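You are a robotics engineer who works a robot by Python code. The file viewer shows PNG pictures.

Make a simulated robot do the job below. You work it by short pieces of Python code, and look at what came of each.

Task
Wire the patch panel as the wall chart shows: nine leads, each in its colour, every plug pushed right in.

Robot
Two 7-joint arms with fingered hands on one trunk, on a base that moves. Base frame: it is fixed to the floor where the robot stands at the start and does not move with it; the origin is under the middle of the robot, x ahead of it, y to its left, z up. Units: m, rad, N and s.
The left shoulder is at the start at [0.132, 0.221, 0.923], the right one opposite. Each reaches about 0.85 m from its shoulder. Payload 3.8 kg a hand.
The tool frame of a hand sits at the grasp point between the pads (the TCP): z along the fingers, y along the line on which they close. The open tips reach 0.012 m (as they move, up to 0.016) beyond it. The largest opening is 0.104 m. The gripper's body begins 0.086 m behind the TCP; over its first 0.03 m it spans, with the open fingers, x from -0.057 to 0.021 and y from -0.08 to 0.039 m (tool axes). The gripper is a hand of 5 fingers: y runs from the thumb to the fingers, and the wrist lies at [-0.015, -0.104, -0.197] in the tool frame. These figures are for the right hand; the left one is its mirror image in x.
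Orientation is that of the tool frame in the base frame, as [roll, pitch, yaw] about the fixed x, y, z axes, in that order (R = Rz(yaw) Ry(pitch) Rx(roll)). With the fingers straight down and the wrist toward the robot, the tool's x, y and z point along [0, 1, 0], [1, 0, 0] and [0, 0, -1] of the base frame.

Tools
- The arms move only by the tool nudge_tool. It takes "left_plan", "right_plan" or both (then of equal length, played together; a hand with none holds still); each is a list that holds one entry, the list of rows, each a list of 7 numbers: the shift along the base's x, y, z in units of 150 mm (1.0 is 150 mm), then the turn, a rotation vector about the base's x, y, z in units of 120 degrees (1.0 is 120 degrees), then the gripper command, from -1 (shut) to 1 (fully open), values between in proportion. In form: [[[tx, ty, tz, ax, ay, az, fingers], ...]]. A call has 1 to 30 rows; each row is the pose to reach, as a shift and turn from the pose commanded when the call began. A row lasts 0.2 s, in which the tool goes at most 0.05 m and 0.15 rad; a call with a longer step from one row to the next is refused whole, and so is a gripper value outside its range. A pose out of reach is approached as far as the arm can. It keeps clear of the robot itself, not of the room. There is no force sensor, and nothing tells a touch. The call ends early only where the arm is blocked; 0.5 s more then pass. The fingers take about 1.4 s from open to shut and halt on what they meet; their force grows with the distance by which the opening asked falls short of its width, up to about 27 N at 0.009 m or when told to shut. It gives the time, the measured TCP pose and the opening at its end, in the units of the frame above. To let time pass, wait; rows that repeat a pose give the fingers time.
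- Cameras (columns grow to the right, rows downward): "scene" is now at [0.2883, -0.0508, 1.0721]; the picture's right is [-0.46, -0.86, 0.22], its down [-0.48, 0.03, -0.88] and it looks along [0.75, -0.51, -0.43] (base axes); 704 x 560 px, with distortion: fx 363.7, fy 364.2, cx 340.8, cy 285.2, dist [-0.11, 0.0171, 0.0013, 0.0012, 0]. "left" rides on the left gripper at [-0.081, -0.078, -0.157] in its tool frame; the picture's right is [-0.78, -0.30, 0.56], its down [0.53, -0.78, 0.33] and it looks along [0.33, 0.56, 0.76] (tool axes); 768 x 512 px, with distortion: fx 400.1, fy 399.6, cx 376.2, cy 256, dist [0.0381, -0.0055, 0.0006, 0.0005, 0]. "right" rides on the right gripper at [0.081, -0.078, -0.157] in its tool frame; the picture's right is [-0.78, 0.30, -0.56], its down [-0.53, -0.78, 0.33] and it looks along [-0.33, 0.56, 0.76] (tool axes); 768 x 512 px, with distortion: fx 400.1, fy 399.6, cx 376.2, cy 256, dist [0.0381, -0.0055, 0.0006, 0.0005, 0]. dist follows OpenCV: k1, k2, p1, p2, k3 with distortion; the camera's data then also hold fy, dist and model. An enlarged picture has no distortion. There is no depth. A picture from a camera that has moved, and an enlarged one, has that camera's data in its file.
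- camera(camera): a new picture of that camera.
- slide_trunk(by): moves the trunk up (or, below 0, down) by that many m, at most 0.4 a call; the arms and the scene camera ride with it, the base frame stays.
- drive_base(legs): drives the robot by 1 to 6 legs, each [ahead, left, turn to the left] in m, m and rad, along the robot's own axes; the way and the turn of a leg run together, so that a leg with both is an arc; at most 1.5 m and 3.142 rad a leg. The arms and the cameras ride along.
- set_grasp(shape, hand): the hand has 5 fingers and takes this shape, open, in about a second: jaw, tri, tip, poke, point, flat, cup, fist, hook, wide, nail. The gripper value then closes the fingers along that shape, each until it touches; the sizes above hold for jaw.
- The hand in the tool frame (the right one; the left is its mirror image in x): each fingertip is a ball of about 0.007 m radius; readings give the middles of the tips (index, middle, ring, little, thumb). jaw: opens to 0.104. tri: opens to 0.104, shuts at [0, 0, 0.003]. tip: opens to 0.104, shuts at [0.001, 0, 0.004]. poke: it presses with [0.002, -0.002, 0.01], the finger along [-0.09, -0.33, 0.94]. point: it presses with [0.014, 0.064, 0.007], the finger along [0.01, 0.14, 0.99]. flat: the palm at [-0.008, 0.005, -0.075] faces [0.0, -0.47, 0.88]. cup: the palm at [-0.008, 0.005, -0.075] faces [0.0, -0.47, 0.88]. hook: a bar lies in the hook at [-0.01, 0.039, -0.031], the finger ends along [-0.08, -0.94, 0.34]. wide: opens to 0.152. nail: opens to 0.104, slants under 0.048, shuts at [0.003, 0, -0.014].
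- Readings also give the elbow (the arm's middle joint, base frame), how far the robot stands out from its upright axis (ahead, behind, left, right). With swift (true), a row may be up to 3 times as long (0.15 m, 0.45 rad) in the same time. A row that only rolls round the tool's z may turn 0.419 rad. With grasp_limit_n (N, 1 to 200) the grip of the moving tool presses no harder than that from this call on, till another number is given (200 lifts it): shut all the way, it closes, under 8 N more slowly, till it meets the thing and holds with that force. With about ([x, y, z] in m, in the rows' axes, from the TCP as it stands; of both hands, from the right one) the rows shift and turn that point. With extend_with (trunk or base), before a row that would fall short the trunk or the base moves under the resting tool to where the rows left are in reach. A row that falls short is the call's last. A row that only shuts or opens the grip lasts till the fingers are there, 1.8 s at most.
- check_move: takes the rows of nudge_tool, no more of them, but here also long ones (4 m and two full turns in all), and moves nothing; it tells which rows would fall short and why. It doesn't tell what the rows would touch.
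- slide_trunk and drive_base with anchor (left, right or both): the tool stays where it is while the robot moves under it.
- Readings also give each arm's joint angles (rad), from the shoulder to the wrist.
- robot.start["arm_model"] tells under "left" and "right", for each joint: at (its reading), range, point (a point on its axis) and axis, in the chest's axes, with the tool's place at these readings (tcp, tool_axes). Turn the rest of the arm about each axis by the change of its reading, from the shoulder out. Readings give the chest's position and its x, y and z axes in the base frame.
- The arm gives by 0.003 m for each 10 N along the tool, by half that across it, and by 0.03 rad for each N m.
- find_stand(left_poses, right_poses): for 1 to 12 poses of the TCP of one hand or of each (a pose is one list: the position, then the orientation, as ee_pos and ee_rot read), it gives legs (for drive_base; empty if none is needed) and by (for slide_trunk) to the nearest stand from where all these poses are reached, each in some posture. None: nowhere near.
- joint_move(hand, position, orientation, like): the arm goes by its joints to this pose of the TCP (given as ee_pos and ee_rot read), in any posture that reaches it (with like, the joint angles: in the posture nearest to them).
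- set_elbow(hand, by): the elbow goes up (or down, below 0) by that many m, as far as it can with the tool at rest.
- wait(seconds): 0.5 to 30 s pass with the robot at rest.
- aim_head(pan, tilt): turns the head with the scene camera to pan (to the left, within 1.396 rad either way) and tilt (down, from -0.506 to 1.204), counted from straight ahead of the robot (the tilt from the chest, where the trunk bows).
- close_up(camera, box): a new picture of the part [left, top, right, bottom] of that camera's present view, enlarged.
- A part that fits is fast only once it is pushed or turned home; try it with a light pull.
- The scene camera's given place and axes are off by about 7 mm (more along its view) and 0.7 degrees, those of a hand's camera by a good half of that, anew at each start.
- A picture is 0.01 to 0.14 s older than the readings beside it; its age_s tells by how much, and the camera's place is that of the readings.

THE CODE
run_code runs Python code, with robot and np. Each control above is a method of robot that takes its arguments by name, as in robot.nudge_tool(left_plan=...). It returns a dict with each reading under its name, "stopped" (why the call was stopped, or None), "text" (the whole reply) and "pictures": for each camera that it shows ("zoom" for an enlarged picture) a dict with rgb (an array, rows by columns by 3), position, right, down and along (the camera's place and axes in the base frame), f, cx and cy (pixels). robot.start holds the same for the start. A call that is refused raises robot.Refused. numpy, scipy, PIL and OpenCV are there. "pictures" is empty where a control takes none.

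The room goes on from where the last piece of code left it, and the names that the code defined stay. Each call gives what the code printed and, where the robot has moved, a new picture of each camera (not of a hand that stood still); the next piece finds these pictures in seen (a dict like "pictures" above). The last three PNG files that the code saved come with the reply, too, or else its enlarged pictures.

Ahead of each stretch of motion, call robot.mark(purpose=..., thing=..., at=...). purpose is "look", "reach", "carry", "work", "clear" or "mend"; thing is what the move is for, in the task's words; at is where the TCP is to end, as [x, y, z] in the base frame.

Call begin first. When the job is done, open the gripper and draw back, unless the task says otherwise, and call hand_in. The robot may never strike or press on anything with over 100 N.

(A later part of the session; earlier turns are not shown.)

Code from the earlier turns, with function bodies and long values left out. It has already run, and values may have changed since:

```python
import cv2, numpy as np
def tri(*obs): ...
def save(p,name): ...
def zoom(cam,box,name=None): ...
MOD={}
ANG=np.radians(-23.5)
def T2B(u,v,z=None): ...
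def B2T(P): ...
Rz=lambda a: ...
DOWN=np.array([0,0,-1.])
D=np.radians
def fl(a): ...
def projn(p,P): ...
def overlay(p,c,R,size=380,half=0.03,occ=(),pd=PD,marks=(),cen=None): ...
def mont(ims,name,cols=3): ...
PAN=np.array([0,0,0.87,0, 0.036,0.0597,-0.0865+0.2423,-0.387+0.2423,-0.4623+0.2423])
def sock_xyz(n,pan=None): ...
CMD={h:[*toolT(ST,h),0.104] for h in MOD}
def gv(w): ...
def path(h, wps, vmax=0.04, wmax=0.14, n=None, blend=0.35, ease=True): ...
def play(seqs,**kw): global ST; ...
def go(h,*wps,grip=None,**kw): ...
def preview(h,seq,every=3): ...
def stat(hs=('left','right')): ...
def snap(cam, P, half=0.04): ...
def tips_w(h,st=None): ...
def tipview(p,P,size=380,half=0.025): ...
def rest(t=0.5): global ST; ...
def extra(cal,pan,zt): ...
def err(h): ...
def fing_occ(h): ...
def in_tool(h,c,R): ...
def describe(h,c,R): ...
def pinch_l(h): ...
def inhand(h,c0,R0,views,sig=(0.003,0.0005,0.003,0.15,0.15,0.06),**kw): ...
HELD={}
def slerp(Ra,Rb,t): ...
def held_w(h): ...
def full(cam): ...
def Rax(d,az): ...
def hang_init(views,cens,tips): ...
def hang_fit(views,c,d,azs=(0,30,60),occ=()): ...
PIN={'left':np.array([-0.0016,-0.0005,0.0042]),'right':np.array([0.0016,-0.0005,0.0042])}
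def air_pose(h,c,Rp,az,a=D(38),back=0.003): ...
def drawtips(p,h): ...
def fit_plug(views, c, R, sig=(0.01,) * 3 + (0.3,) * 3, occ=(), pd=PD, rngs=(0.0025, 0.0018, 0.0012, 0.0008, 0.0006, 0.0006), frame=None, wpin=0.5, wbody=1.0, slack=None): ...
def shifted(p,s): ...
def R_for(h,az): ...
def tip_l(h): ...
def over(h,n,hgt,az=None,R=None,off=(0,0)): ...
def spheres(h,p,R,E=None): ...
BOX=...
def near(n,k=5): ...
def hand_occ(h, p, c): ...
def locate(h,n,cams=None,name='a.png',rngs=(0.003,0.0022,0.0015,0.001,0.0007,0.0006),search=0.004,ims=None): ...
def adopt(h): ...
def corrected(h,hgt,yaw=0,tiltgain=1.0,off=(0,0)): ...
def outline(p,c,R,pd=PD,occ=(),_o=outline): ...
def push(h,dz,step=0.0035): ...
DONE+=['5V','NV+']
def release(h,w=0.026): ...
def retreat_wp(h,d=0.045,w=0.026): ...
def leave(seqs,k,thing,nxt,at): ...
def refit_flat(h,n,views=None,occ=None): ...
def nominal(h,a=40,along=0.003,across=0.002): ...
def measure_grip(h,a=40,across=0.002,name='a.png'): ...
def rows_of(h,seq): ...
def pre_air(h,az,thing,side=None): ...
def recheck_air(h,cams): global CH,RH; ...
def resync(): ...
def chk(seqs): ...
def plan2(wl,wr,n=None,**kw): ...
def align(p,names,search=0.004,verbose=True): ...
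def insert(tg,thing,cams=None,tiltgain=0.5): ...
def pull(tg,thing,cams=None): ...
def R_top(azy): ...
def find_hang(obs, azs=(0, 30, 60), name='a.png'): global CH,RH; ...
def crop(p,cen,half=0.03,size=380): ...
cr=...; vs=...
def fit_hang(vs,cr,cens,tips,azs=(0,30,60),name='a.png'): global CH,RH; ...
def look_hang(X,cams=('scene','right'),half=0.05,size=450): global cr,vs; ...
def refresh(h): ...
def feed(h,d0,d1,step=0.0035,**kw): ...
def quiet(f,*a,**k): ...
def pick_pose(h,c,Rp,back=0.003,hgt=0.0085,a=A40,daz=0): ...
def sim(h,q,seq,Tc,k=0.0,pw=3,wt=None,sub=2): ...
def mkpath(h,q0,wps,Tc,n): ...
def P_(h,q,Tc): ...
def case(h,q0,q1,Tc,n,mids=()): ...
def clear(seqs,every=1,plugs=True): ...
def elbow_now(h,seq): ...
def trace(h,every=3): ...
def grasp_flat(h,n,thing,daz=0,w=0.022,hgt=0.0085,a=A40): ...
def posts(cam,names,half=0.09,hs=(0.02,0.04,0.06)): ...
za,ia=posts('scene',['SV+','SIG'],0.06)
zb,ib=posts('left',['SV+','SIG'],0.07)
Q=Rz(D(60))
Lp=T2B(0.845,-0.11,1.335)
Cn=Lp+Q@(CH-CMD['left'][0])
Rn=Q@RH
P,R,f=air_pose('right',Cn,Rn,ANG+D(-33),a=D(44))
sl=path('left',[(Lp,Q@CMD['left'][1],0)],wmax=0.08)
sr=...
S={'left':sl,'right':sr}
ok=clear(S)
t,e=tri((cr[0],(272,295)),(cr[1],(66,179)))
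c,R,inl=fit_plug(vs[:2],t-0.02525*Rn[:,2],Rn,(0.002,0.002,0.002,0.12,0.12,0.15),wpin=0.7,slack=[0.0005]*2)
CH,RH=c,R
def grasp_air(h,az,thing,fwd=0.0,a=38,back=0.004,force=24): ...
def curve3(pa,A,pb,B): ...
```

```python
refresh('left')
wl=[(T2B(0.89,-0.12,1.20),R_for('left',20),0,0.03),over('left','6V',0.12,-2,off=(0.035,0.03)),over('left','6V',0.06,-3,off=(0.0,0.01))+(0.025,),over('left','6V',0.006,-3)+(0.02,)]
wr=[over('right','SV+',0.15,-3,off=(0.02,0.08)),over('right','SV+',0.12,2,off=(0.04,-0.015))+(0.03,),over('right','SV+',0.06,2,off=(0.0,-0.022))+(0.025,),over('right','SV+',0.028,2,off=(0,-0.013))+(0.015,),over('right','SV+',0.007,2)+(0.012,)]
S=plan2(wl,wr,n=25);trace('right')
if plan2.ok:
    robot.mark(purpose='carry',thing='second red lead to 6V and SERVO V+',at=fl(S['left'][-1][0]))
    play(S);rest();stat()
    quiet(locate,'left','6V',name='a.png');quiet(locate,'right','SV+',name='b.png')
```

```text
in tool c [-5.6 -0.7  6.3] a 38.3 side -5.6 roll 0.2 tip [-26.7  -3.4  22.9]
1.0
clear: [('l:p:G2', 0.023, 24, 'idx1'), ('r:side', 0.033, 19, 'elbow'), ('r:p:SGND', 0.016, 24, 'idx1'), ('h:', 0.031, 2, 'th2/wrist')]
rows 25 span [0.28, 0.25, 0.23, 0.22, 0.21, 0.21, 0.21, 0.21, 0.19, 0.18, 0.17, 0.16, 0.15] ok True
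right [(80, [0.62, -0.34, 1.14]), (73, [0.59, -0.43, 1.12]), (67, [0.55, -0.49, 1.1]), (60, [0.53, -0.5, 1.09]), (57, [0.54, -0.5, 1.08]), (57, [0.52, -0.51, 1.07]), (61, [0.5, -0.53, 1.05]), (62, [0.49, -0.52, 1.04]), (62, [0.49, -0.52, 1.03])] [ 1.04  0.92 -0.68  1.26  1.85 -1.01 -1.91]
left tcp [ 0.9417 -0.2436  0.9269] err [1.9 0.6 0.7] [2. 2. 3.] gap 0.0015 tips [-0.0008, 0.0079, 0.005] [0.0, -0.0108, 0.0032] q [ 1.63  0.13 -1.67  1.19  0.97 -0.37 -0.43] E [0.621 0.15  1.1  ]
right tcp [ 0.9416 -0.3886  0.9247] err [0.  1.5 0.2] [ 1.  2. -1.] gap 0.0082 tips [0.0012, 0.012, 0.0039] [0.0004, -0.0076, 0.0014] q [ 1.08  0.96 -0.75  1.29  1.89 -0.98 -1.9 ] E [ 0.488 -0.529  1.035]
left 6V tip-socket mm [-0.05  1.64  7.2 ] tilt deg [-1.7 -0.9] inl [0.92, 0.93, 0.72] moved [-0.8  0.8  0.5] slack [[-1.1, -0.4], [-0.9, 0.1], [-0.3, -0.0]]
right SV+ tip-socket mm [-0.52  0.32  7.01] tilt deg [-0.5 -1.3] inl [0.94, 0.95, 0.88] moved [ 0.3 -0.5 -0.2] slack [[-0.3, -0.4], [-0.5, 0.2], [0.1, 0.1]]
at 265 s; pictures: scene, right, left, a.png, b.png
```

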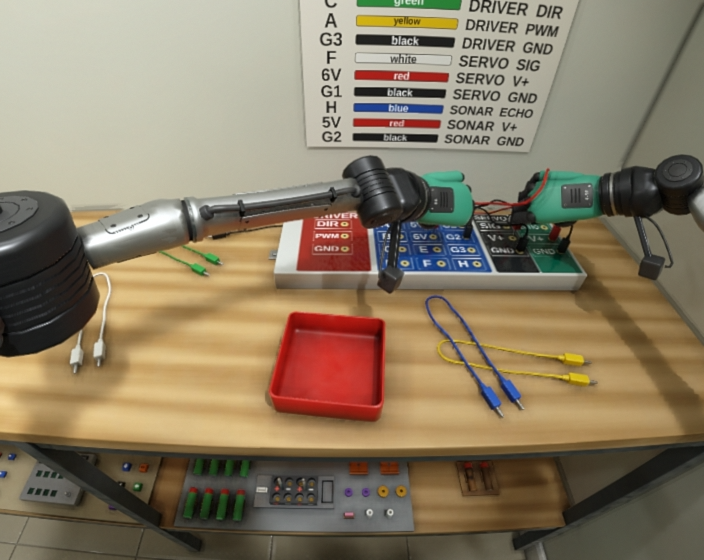

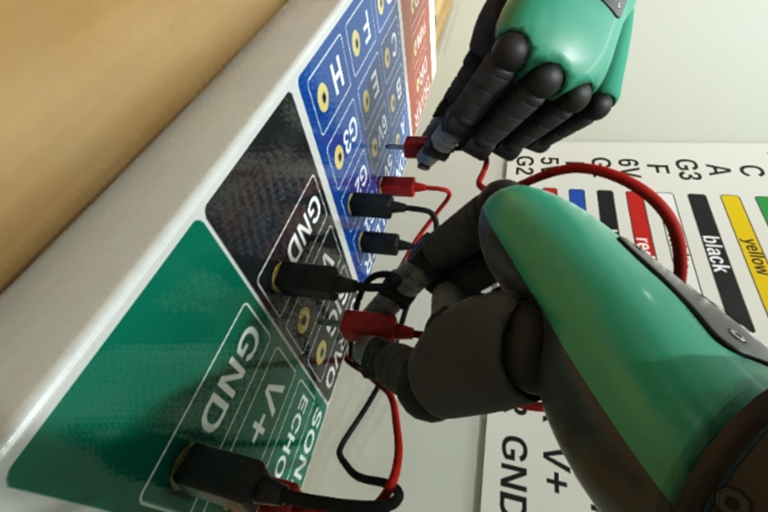

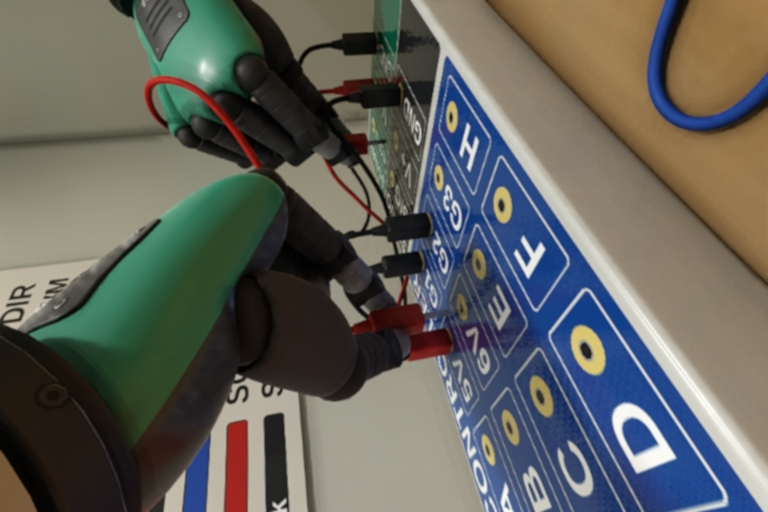

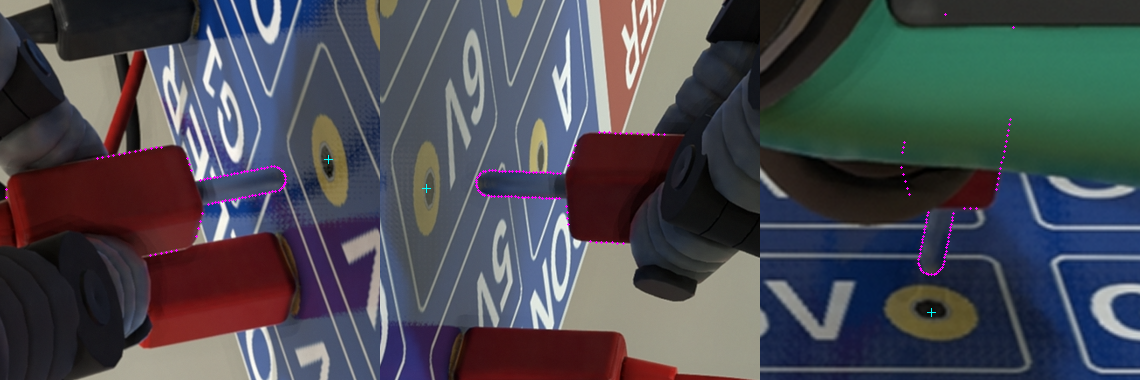

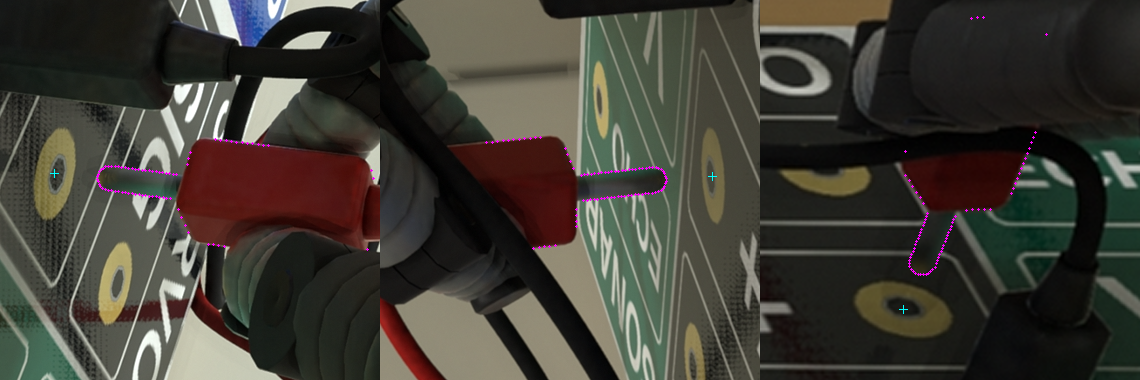

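```python
import inspect
print(stat())
full('scene')
print(CMD, HELD)
```

```text
left tcp [ 0.9417 -0.2436  0.9269] err [1.9 0.6 0.7] [2. 2. 3.] gap 0.0015 tips [-0.0008, 0.0079, 0.005] [0.0, -0.0108, 0.0032] q [ 1.63  0.13 -1.67  1.19  0.97 -0.37 -0.43] E [0.621 0.15  1.1  ]
right tcp [ 0.9416 -0.3886  0.9247] err [0.  1.5 0.2] [ 1.  2. -1.] gap 0.0082 tips [0.0012, 0.012, 0.0039] [0.0004, -0.0076, 0.0014] q [ 1.08  0.96 -0.75  1.29  1.89 -0.98 -1.9 ] E [ 0.488 -0.529  1.035]
None
{'left': [array([ 0.7646, -0.5995,  0.9262]), array([[ 0.5881, -0.4454,  0.6751],
       [-0.2084, -0.89  , -0.4056],
       [ 0.7814,  0.0978, -0.6163]]), 0.0], 'right': [array([ 0.7086, -0.7333,  0.9245]), array([[-0.6399,  0.368 ,  0.6746],
       [ 0.2953,  0.9282, -0.2263],
       [-0.7095,  0.0544, -0.7026]]), 0.0]} {'left': (array([-0.0056, -0.0007,  0.0063]), array([[ 0.6189, -0.0792, -0.7814],
       [ 0.0039,  0.9952, -0.0978],
       [ 0.7854,  0.0575,  0.6163]])), 'right': (array([0.0044, 0.0029, 0.0038]), array([[-0.7037, -0.0374,  0.7095],
       [-0.0018, -0.9985, -0.0544],
       [ 0.7105, -0.0396,  0.7026]]))}
at 265 s; pictures: none, as the robot has not moved
```

```python
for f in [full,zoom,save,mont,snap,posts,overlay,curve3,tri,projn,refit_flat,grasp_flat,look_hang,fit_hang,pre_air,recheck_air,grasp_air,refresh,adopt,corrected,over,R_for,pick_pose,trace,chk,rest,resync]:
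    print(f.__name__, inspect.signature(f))
a=full('scene'); print(type(a))
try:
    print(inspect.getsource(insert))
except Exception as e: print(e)
```

```text
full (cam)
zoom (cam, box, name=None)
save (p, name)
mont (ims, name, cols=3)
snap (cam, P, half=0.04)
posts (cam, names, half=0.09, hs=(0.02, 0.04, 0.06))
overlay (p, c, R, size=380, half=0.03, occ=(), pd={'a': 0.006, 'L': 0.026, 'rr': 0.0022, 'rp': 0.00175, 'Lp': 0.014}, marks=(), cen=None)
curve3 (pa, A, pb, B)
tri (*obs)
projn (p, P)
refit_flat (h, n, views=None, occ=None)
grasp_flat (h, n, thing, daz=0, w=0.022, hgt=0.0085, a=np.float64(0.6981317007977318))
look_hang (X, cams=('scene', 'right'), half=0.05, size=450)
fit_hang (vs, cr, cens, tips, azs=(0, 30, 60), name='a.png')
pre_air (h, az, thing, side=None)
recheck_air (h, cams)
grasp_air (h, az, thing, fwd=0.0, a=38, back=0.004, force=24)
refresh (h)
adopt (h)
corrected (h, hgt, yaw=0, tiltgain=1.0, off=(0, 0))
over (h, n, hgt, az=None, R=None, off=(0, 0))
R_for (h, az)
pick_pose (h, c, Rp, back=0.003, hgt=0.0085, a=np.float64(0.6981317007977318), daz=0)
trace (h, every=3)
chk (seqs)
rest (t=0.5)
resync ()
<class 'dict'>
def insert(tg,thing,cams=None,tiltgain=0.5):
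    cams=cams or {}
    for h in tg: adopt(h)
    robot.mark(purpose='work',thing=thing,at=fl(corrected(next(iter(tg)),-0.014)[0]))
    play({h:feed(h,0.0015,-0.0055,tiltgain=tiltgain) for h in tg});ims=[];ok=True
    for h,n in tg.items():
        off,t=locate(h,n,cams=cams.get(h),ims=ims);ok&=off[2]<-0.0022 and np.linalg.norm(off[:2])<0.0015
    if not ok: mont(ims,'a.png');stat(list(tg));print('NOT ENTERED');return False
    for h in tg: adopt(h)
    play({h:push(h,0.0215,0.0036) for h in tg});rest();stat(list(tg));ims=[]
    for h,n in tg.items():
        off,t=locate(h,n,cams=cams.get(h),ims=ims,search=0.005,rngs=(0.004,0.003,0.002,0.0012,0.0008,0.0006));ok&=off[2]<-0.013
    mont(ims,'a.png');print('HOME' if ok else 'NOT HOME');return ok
at 265 s; pictures: none, as the robot has not moved
```

```python
save(full('scene'),'a.png');save(full('left'),'b.png');save(full('right'),'c.png')
```

```text
at 265 s; pictures: a.png, b.png, c.png
```

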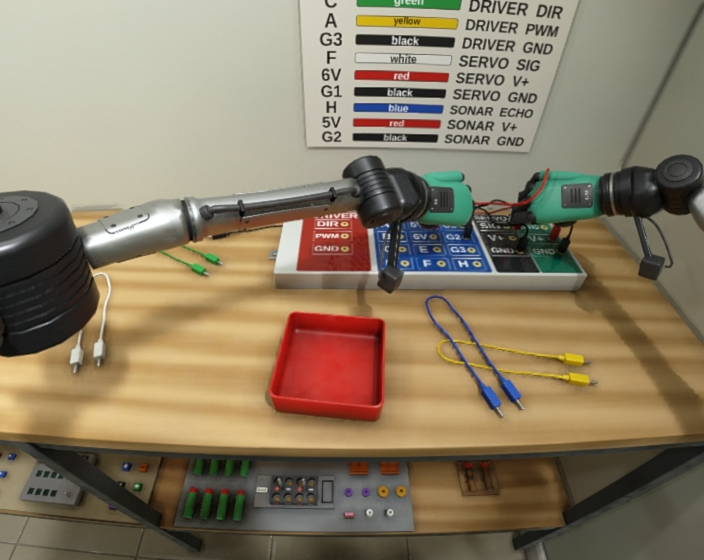

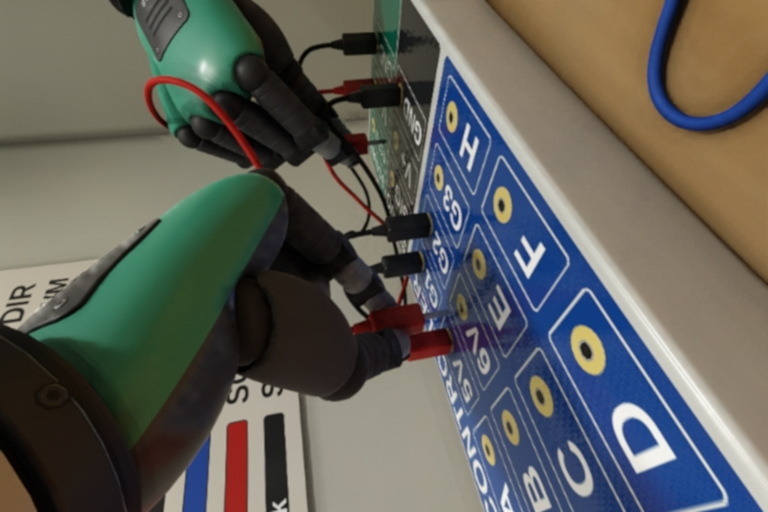

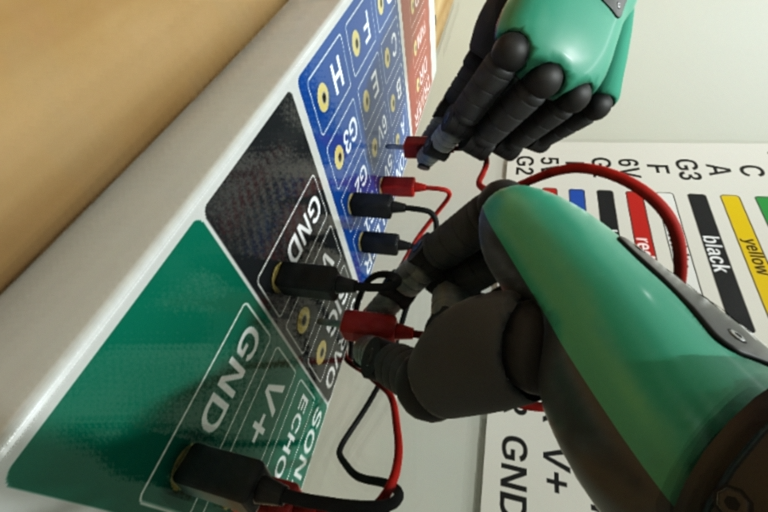

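```python
TG={'left':'6V','right':'SV+'}
if quiet(insert,TG,'red lead: 6V and SERVO V+'): pull(TG,'red lead: 6V and SERVO V+')
```

```text
left 6V tip-socket mm [-0.2 -0.5 -3.3] tilt deg [ 1.  -1.1] inl [0.64, 1.0, 0.42] moved [1.6 0.5 0.3] slack [[0.9, 2.3], [0.4, -0.7], [1.1, 0.2]]
right SV+ tip-socket mm [-0.11 -0.01 -3.38] tilt deg [-0.5 -0.2] inl [0.96, 0.96, 0.78] moved [2.5 0.8 0.5] slack [[-0.5, -0.4], [-0.7, 0.9], [0.2, 0.2]]
left tcp [ 0.9361 -0.2462  0.9021] err [-3.1  1.9 10.1] [-10.  -5.  -1.] gap 0.001 tips [-0.0002, 0.0091, 0.0053] [0.0029, -0.0115, 0.0028] q [ 1.55  0.11 -1.65  1.16  0.84 -0.34 -0.39] E [0.615 0.148 1.075]
right tcp [ 0.9402 -0.3887  0.9008] err [-1.4  2.7 10.3] [  1. -13.  -3.] gap 0.0083 tips [0.0012, 0.012, 0.0039] [-0.002, -0.0072, 0.0016] q [ 1.02  0.93 -0.72  1.25  1.92 -0.94 -1.97] E [ 0.488 -0.523  1.024]
left 6V tip-socket mm [ -0.41  -0.16 -20.31] tilt deg [0.2 0.1] inl [0.67, 0.77, 0.66] moved [ 2.6 -0.1 -3. ] slack [[0.1, 0.5], [0.5, 0.1], [0.2, 0.3]]
right SV+ tip-socket mm [ -0.84   0.61 -15.  ] tilt deg [-2.5 -0.3] inl [0.75, 0.95, 0.76] moved [-0.5 -1.   1.3] slack [[0.2, -0.2], [-0.3, 0.6], [0.2, 0.3]]
HOME
left tcp [ 0.9403 -0.247   0.9069] err [ 0.4 -0.4  0.4] [6. 2. 1.] gap 0.0015 tips [-0.0008, 0.0077, 0.0041] [-0.0014, -0.0132, 0.0038] q [ 1.58  0.11 -1.68  1.17  0.87 -0.35 -0.39] E [0.619 0.144 1.088]
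right tcp [ 0.941  -0.3896  0.9028] err [-1.   1.6 -2.2] [ 3.  3. -0.] gap 0.0082 tips [0.0012, 0.012, 0.0039] [0.0001, -0.008, 0.0022] q [ 1.03  0.93 -0.73  1.25  1.91 -0.96 -1.95] E [ 0.486 -0.527  1.029]
at 270 s; pictures: scene, right, left, a.png
```

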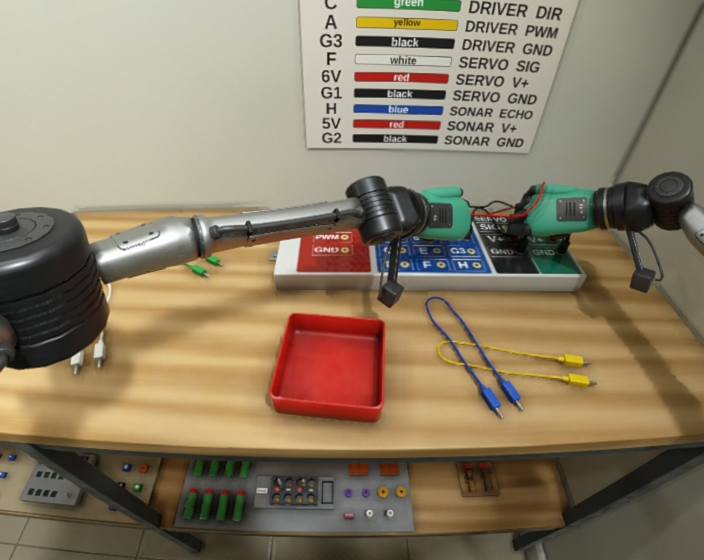

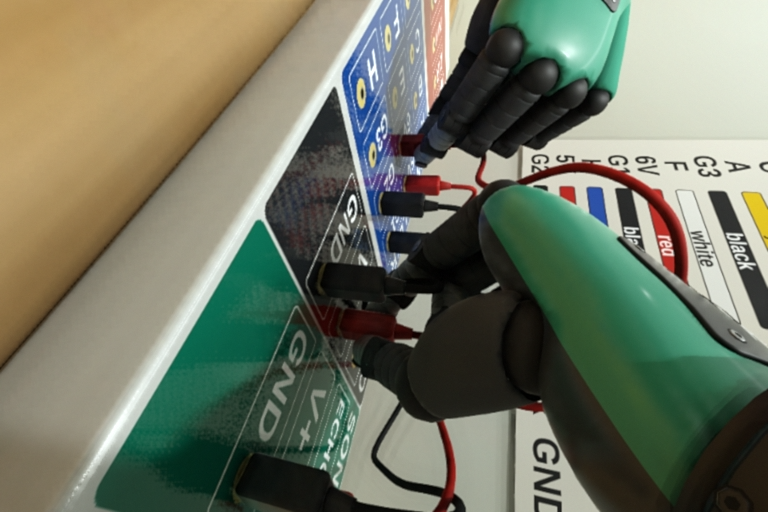

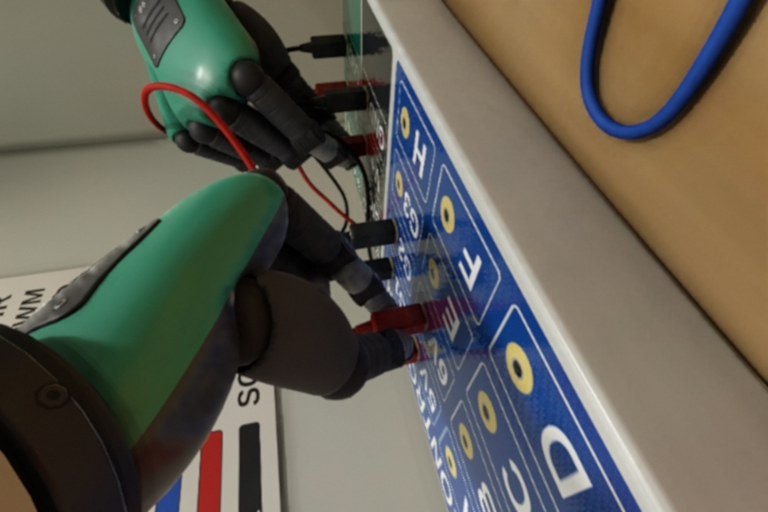

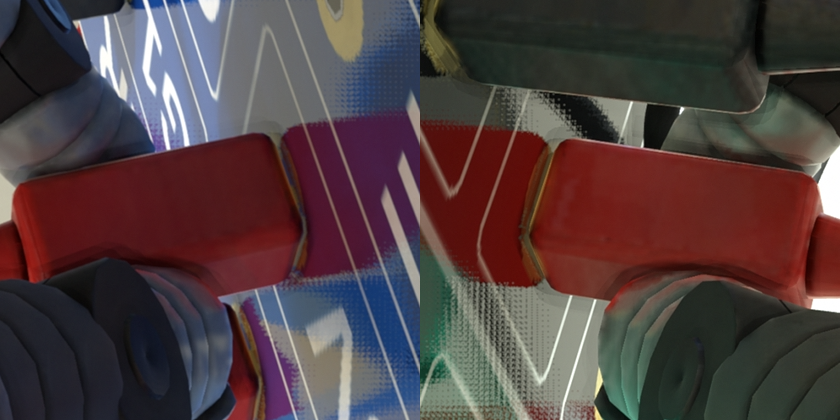

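```python
robot.mark(purpose='work',thing='red lead: light pull at 6V',at=fl(CMD['left'][0]+[0,0,0.0025]))
play({'left':push('left',-0.0028)});rest();stat(['left'])
ims=[]
for cam in ('left','right','scene'):
    z=snap(cam,sock_xyz('6V')+[0,0,0.008],0.02);ims.append(overlay(z,None,None,420,0.02,cen=sock_xyz('6V')+[0,0,0.008]))
mont(ims,'a.png')
save(snap('scene',T2B(0.94,-0.35,0.96),0.13),'b.png')
```

```text
left tcp [ 0.9396 -0.2466  0.9085] err [-0.1  0.2 -0.8] [4. 3. 1.] gap 0.0013 tips [-0.0026, 0.0079, 0.0039] [-0.0014, -0.0132, 0.0038] q [ 1.59  0.11 -1.68  1.17  0.88 -0.35 -0.39] E [0.612 0.147 1.088]
at 271 s; pictures: scene, a.png, b.png
```

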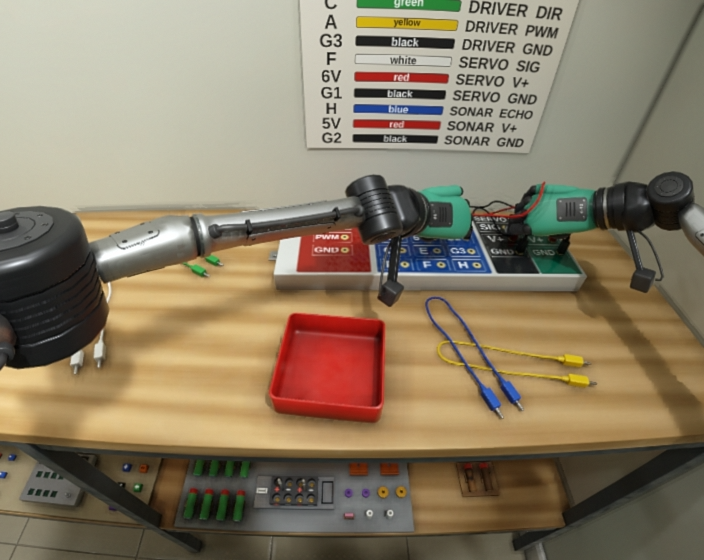

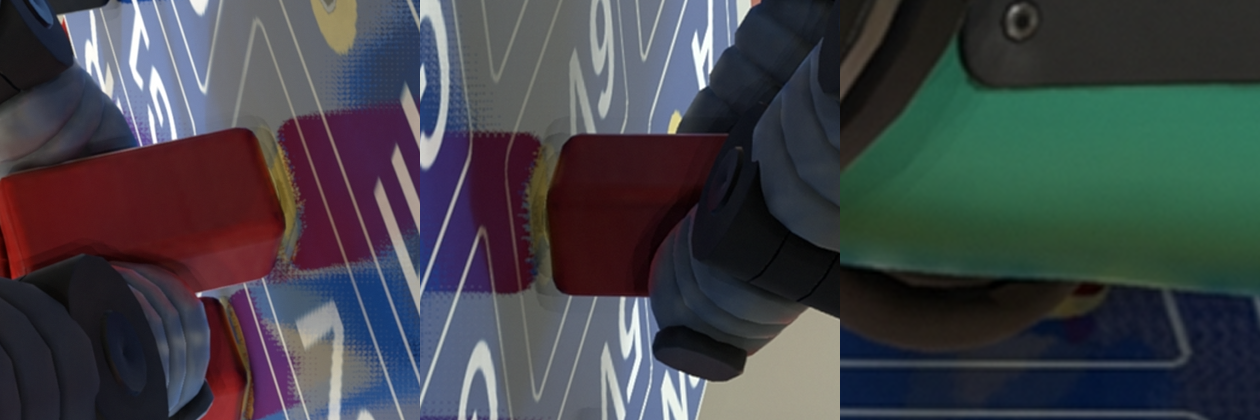

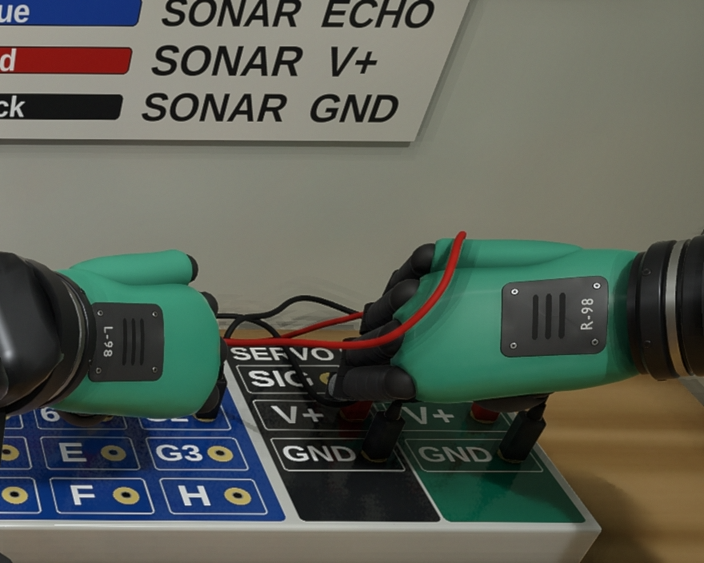

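```python
robot.mark(purpose='work',thing='red lead: light pull at 6V',at=fl(CMD['left'][0]+[0,0,0.003]))
play({'left':push('left',-0.003)});rest();stat(['left'])
def seat(n,cams=('left','right','scene'),name='a.png'):
    ims=[]
    for cam in cams:
        z=snap(cam,sock_xyz(n)+[0,0,0.008],0.02);ims.append(overlay(z,None,None,420,0.02,cen=sock_xyz(n)+[0,0,0.008]))
    mont(ims,name)
seat('6V',('left','right'))
```

```text
left tcp [ 0.9401 -0.2469  0.9117] err [ 0.3 -0.3 -0.6] [4. 3. 1.] gap 0.0013 tips [-0.0026, 0.0079, 0.0039] [-0.0014, -0.0132, 0.0038] q [ 1.6   0.11 -1.68  1.17  0.89 -0.35 -0.39] E [0.615 0.145 1.092]
at 272 s; pictures: scene, a.png
```

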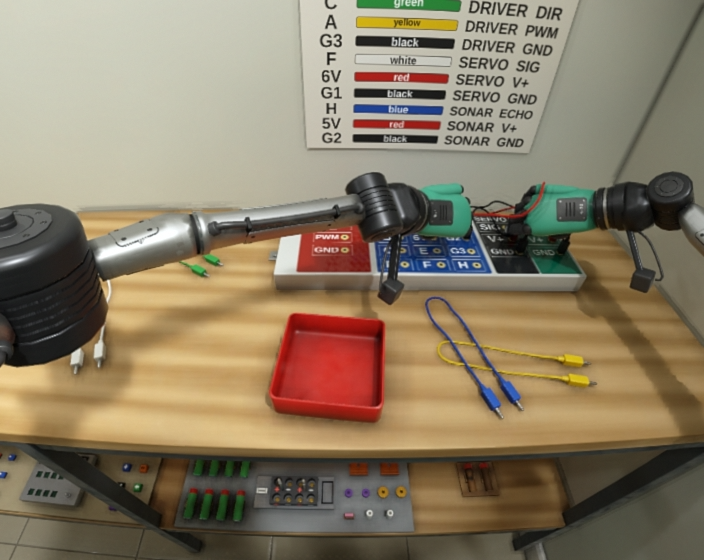

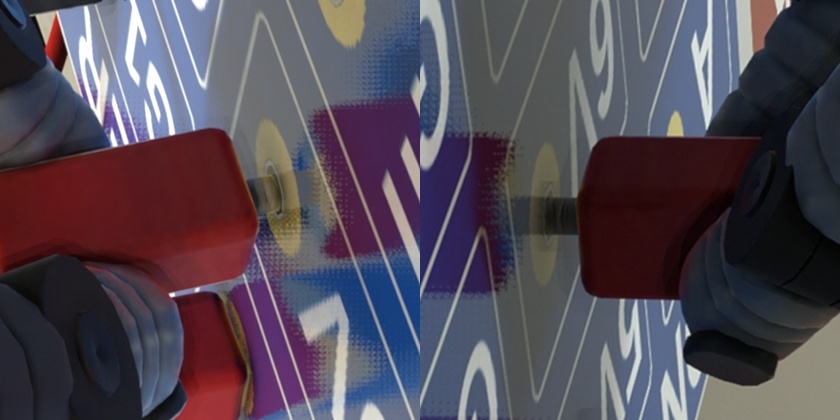

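```python
DONE.remove('6V')
robot.mark(purpose='work',thing='red lead: lift the 6V plug clear to press it home again',at=fl(CMD['left'][0]+[0,0,0.0135]))
play({'left':push('left',-0.0135,0.005)});rest();stat(['left'])
HELD['left']=(np.array([-0.0056,-0.0007,0.0063]),np.array([[0.6189,-0.0792,-0.7814],[0.0039,0.9952,-0.0978],[0.7854,0.0575,0.6163]]))
U,_,Vt=np.linalg.svd(HELD['left'][1]);HELD['left']=(HELD['left'][0],U@Vt)
locate('left','6V')
```

```text
left tcp [ 0.9395 -0.2457  0.9264] err [0.2 1.1 0.6] [4. 1. 3.] gap 0.0013 tips [-0.0026, 0.0079, 0.0039] [-0.0003, -0.0127, 0.0036] q [ 1.62  0.12 -1.67  1.19  0.92 -0.37 -0.4 ] E [0.623 0.148 1.098]
  left [('6V', [-1.3, 0.0], 0.75), ('E', [-1.3, 0.0], 0.73)]
  right [('6V', [-0.3, 0.5], 0.76), ('A', [-0.3, 0.6], 0.49), ('G3', [-0.4, 0.4], 0.79)]
  scene [('6V', [0.5, -0.1], 0.8), ('E', [0.4, -0.1], 0.85), ('B', [1.0, 0.0], 0.22), ('G3', [0.5, -0.1], 0.87), ('C', [0.4, -0.1], 0.49)]
left 6V tip-socket mm [-0.46 -0.16  7.09] tilt deg [-1.2 -1.3] inl [0.87, 1.0, 0.61] moved [0.7 1.2 0.9] slack [[0.2, -0.2], [0.5, 0.2], [-0.1, 0.1]]
in tool c [-4.4 -1.9  6.2] a 36.5 side -3.6 roll 1.4 tip [-26.1  -3.5  22.2]
at 274 s; pictures: scene, left, a.png
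```

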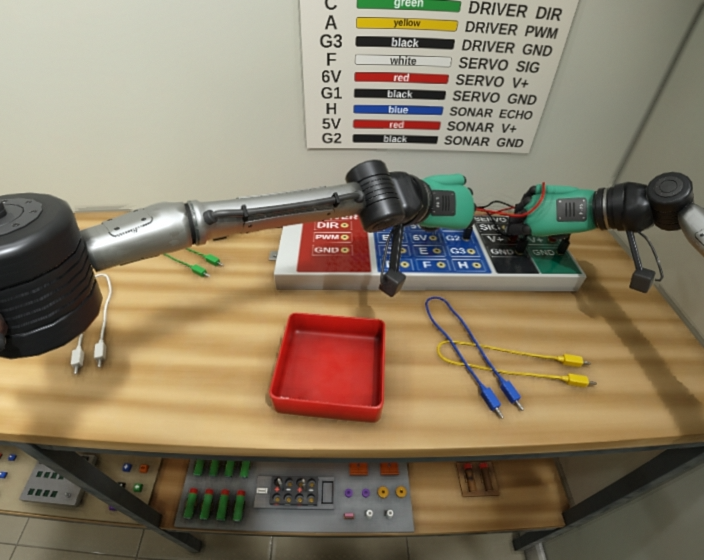

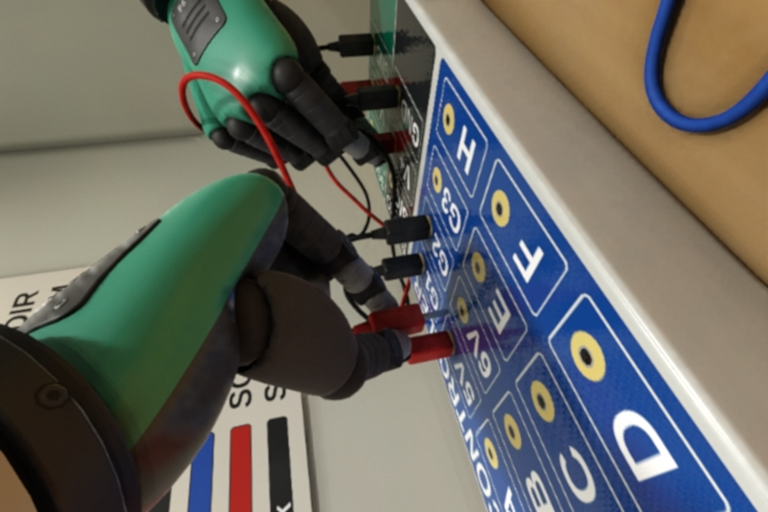

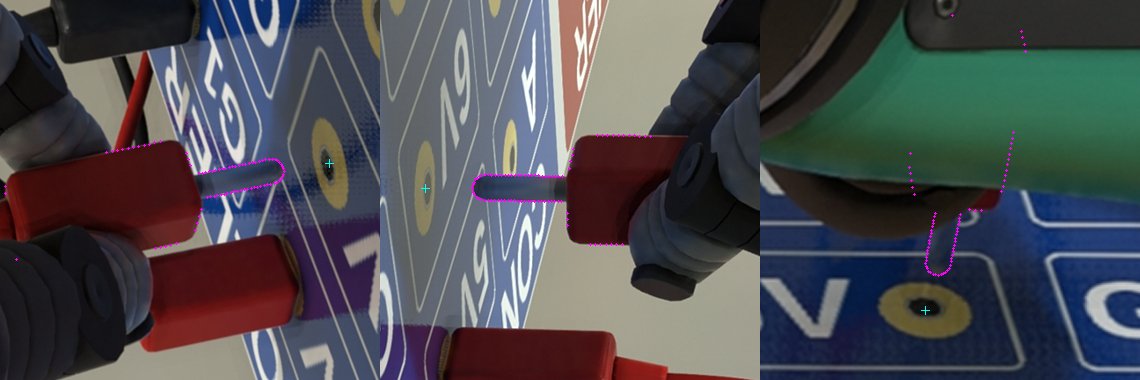

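```python
TG={'left':'6V'}
if quiet(insert,TG,'red lead: 6V'): pull(TG,'red lead: 6V')
```

```text
left 6V tip-socket mm [-0.01 -0.19 -3.69] tilt deg [-0.5 -0.4] inl [0.85, 1.0, 0.61] moved [-0.5  0.7  0.1] slack [[0.3, 1.6], [0.4, -0.2], [0.6, 0.3]]
left tcp [ 0.9381 -0.2476  0.902 ] err [-1.8  0.2 10.4] [-10.  -2.   0.] gap 0.0017 tips [-0.0014, 0.0082, 0.0038] [0.0028, -0.0127, 0.003] q [ 1.56  0.11 -1.66  1.16  0.81 -0.35 -0.38] E [0.612 0.144 1.08 ]
left 6V tip-socket mm [  0.12  -0.2  -20.57] tilt deg [-0.   0.9] inl [0.76, 0.78, 0.31] moved [ 1.8  0.2 -3.4] slack [[-0.0, 0.6], [0.0, -0.1], [0.2, 0.1]]
HOME
left tcp [ 0.9403 -0.2466  0.9056] err [ 0.6  0.2 -0.5] [3. 4. 2.] gap 0.0017 tips [-0.0023, 0.0082, 0.0045] [-0.0009, -0.0118, 0.0034] q [ 1.58  0.11 -1.67  1.17  0.86 -0.36 -0.39] E [0.616 0.144 1.084]
at 278 s; pictures: scene, left, a.png
```

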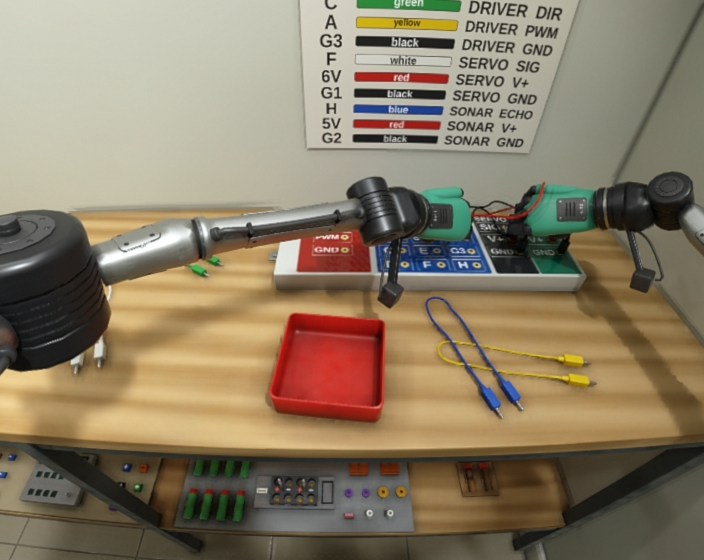

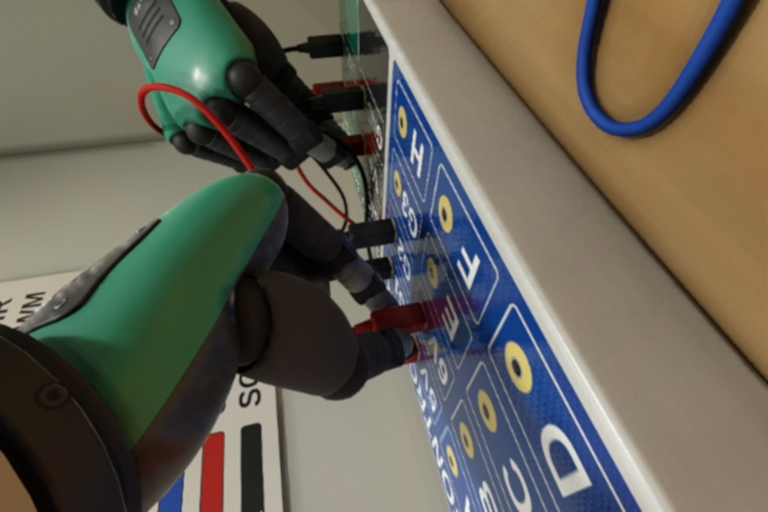

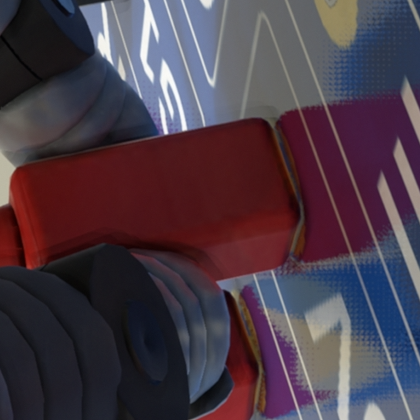

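```python
robot.mark(purpose='work',thing='red lead: light pull at 6V',at=fl(CMD['left'][0]+[0,0,0.0025]))
play({'left':push('left',-0.0027)});rest();stat(['left'])
seat('6V',('left','right'))
```

```text
left tcp [ 0.94   -0.2456  0.907 ] err [ 0.7  1.2 -1.8] [4. 6. 3.] gap 0.002 tips [-0.0023, 0.0082, 0.0045] [-0.0021, -0.0124, 0.0032] q [ 1.58  0.11 -1.67  1.17  0.86 -0.36 -0.39] E [0.618 0.144 1.087]
at 279 s; pictures: scene, a.png
```

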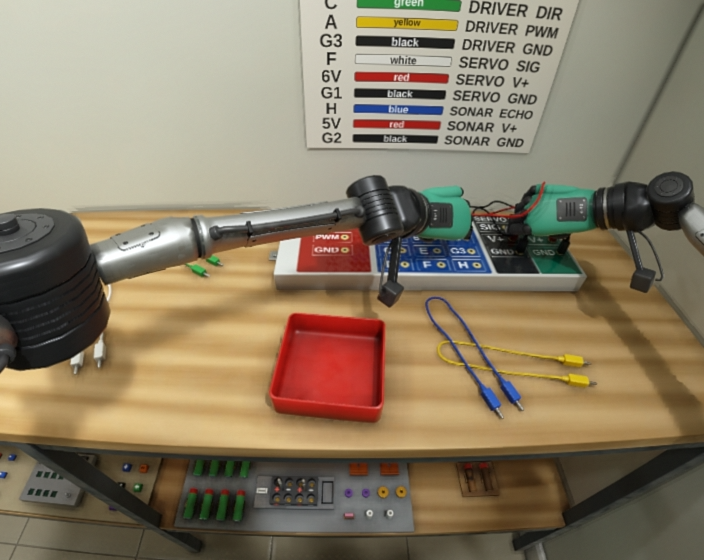

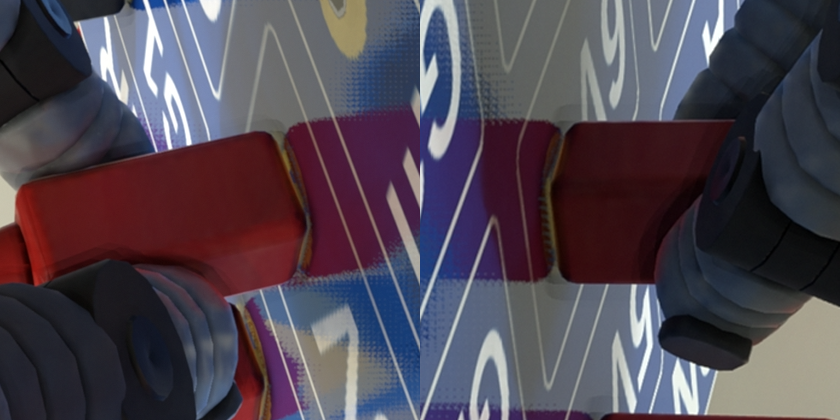

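```python
print(PIN,BOX)
for h in MOD:
    R=CMD[h][1];print(h,'az',np.degrees(np.arctan2(R[1,2],R[0,2])-ANG),'a',np.degrees(np.arcsin(-R[2,2])))
```

```text
{'left': array([-0.0018, -0.0003,  0.0036]), 'right': array([ 0.0006, -0.0005,  0.003 ])} {'table': ((0.585, -0.7, 0.78), (1.1, 2, 0.8495)), 'panel': ((0.85, -0.487, 0.8), (1.025, 0.022, 0.885)), 'tray': ((0.625, -0.14, 0.8), (0.765, 0.0, 0.89)), 'back': ((1.075, -1, 0), (2, 2, 3)), 'side': ((-1, -2, 0), (2, -0.628, 3))}
left az -6.545090872115688 a 36.75693225187767
right az 5.580703550220607 a 44.33250226994144
at 279 s; pictures: none, as the robot has not moved
```

```python
ims=[]
for cam in ('left','right','scene'):
    for X,hf in ((T2B(0.96,-0.28,0.92),0.07),(T2B(0.925,-0.425,0.92),0.07)):
        try:
            z=snap(cam,X,hf);im=z['rgb']
            if cam=='left': im=np.rot90(im,-1)
            if cam=='right': im=np.rot90(im,1)
            ims.append(cv2.resize(np.ascontiguousarray(im),(620,620)))
        except Exception as e: print(cam,e)
save(np.hstack(ims[0:2]),'a.png');save(np.hstack(ims[2:4]),'b.png');save(np.hstack(ims[4:6]),'c.png')
```

```text
at 279 s; pictures: a.png, b.png, c.png
```

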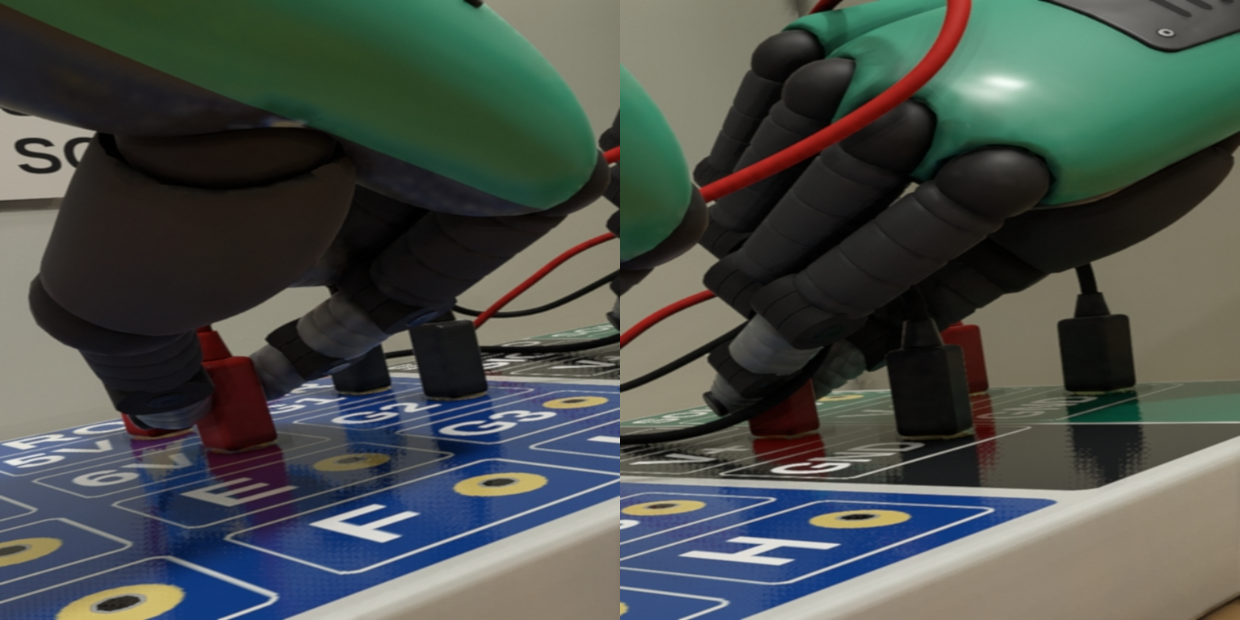

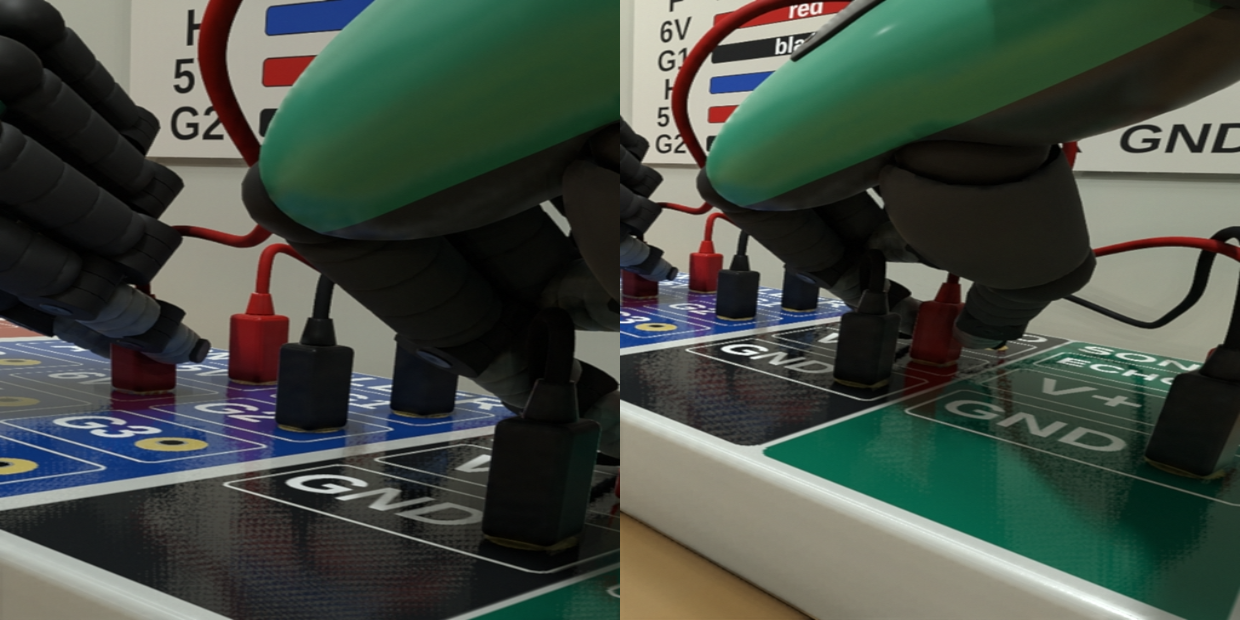

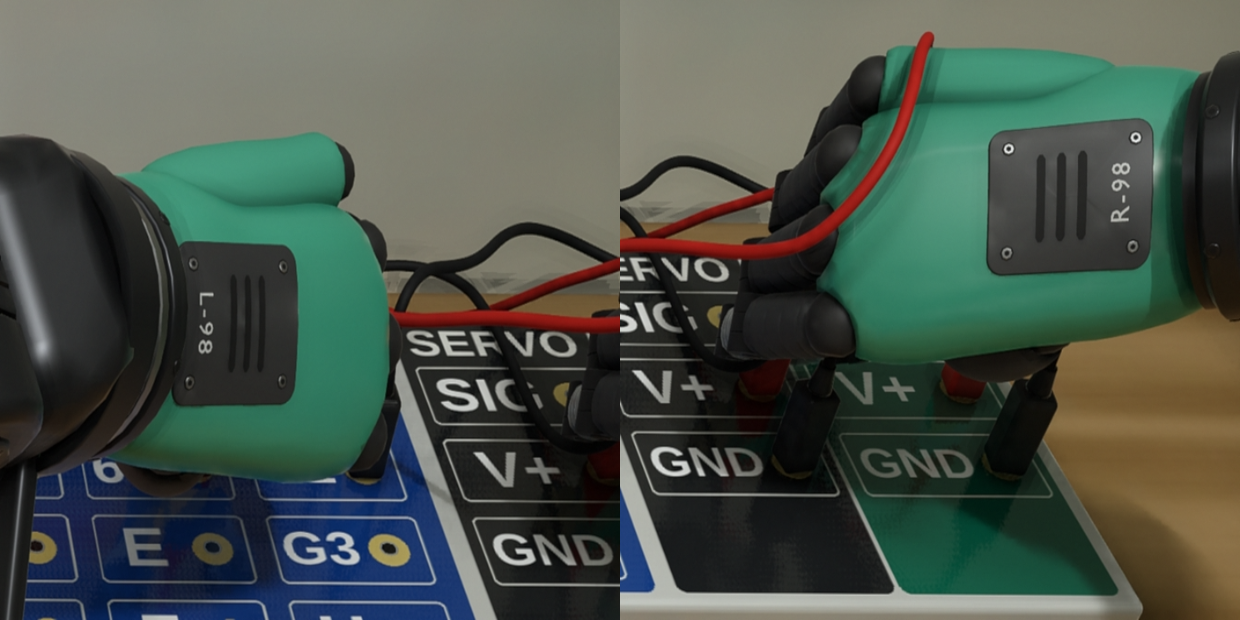

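```python
SEAT={}
def fit_seat(n,cams,azs=(-30,0,30),occ_h=True):
    X=sock_xyz(n);c=X+[0,0,0.0135];views=[]
    for cam in cams:
        z=snap(cam,c,0.03);q=align(z,near(n)[1:],0.004,verbose=False) or z;q['occ']=hand_occ(cam,q,c) if cam in MOD else [];views.append(q)
    out=[]
    for az in azs:
        cc,R,inl=fit_plug(views,c,Rax(DOWN,ANG+D(az)),(0.0003,0.0003,0.0005,0.01,0.01,0.4),wpin=0.0,slack=[0.0012]*len(views));out.append((sum(inl),cc,R,inl,dict(fit_plug.shift)))
    _,cc,R,inl,sh=max(out,key=lambda o:o[0]);SEAT[n]=(cc,R)
    print(n,np.round(B2T(cc-X)*1000,1),[(round((np.degrees(np.arctan2(o[2][1,0],o[2][0,0])-ANG)+45)%90-45),round(o[0],2)) for o in out])
    return [overlay(shifted(v,sh.get(i,(0,0))),cc,R,300,0.022) for i,v in enumerate(views)]
ims=[]
for n,cams in (('5V',['right']),('G1',['left','right']),('G2',['left','right']),('SGND',['left','right','scene']),('NGND',['left','right','scene']),('NV+',['left'])):
    ims+=fit_seat(n,cams)
mont(ims,'a.png',cols=4)
```

```text
5V [ 0.   0.  13.4] [(-7, 0.79), (-5, 0.84), (14, 0.87)]
G1 [ 0.   0.  13.2] [(-6, 1.53), (-5, 1.55), (-5, 1.57)]
G2 [-0.   0.  13.3] [(-5, 1.9), (7, 1.84), (8, 1.88)]
SGND [ 0.   0.1 13.3] [(8, 2.78), (9, 2.78), (9, 2.79)]
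NGND [ 0.1 -0.  13.5] [(-11, 2.87), (-10, 2.89), (-35, 2.48)]
NV+ [ 0.   0.  13.5] [(-27, 0.8), (7, 0.77), (39, 0.58)]
at 279 s; pictures: a.png
```

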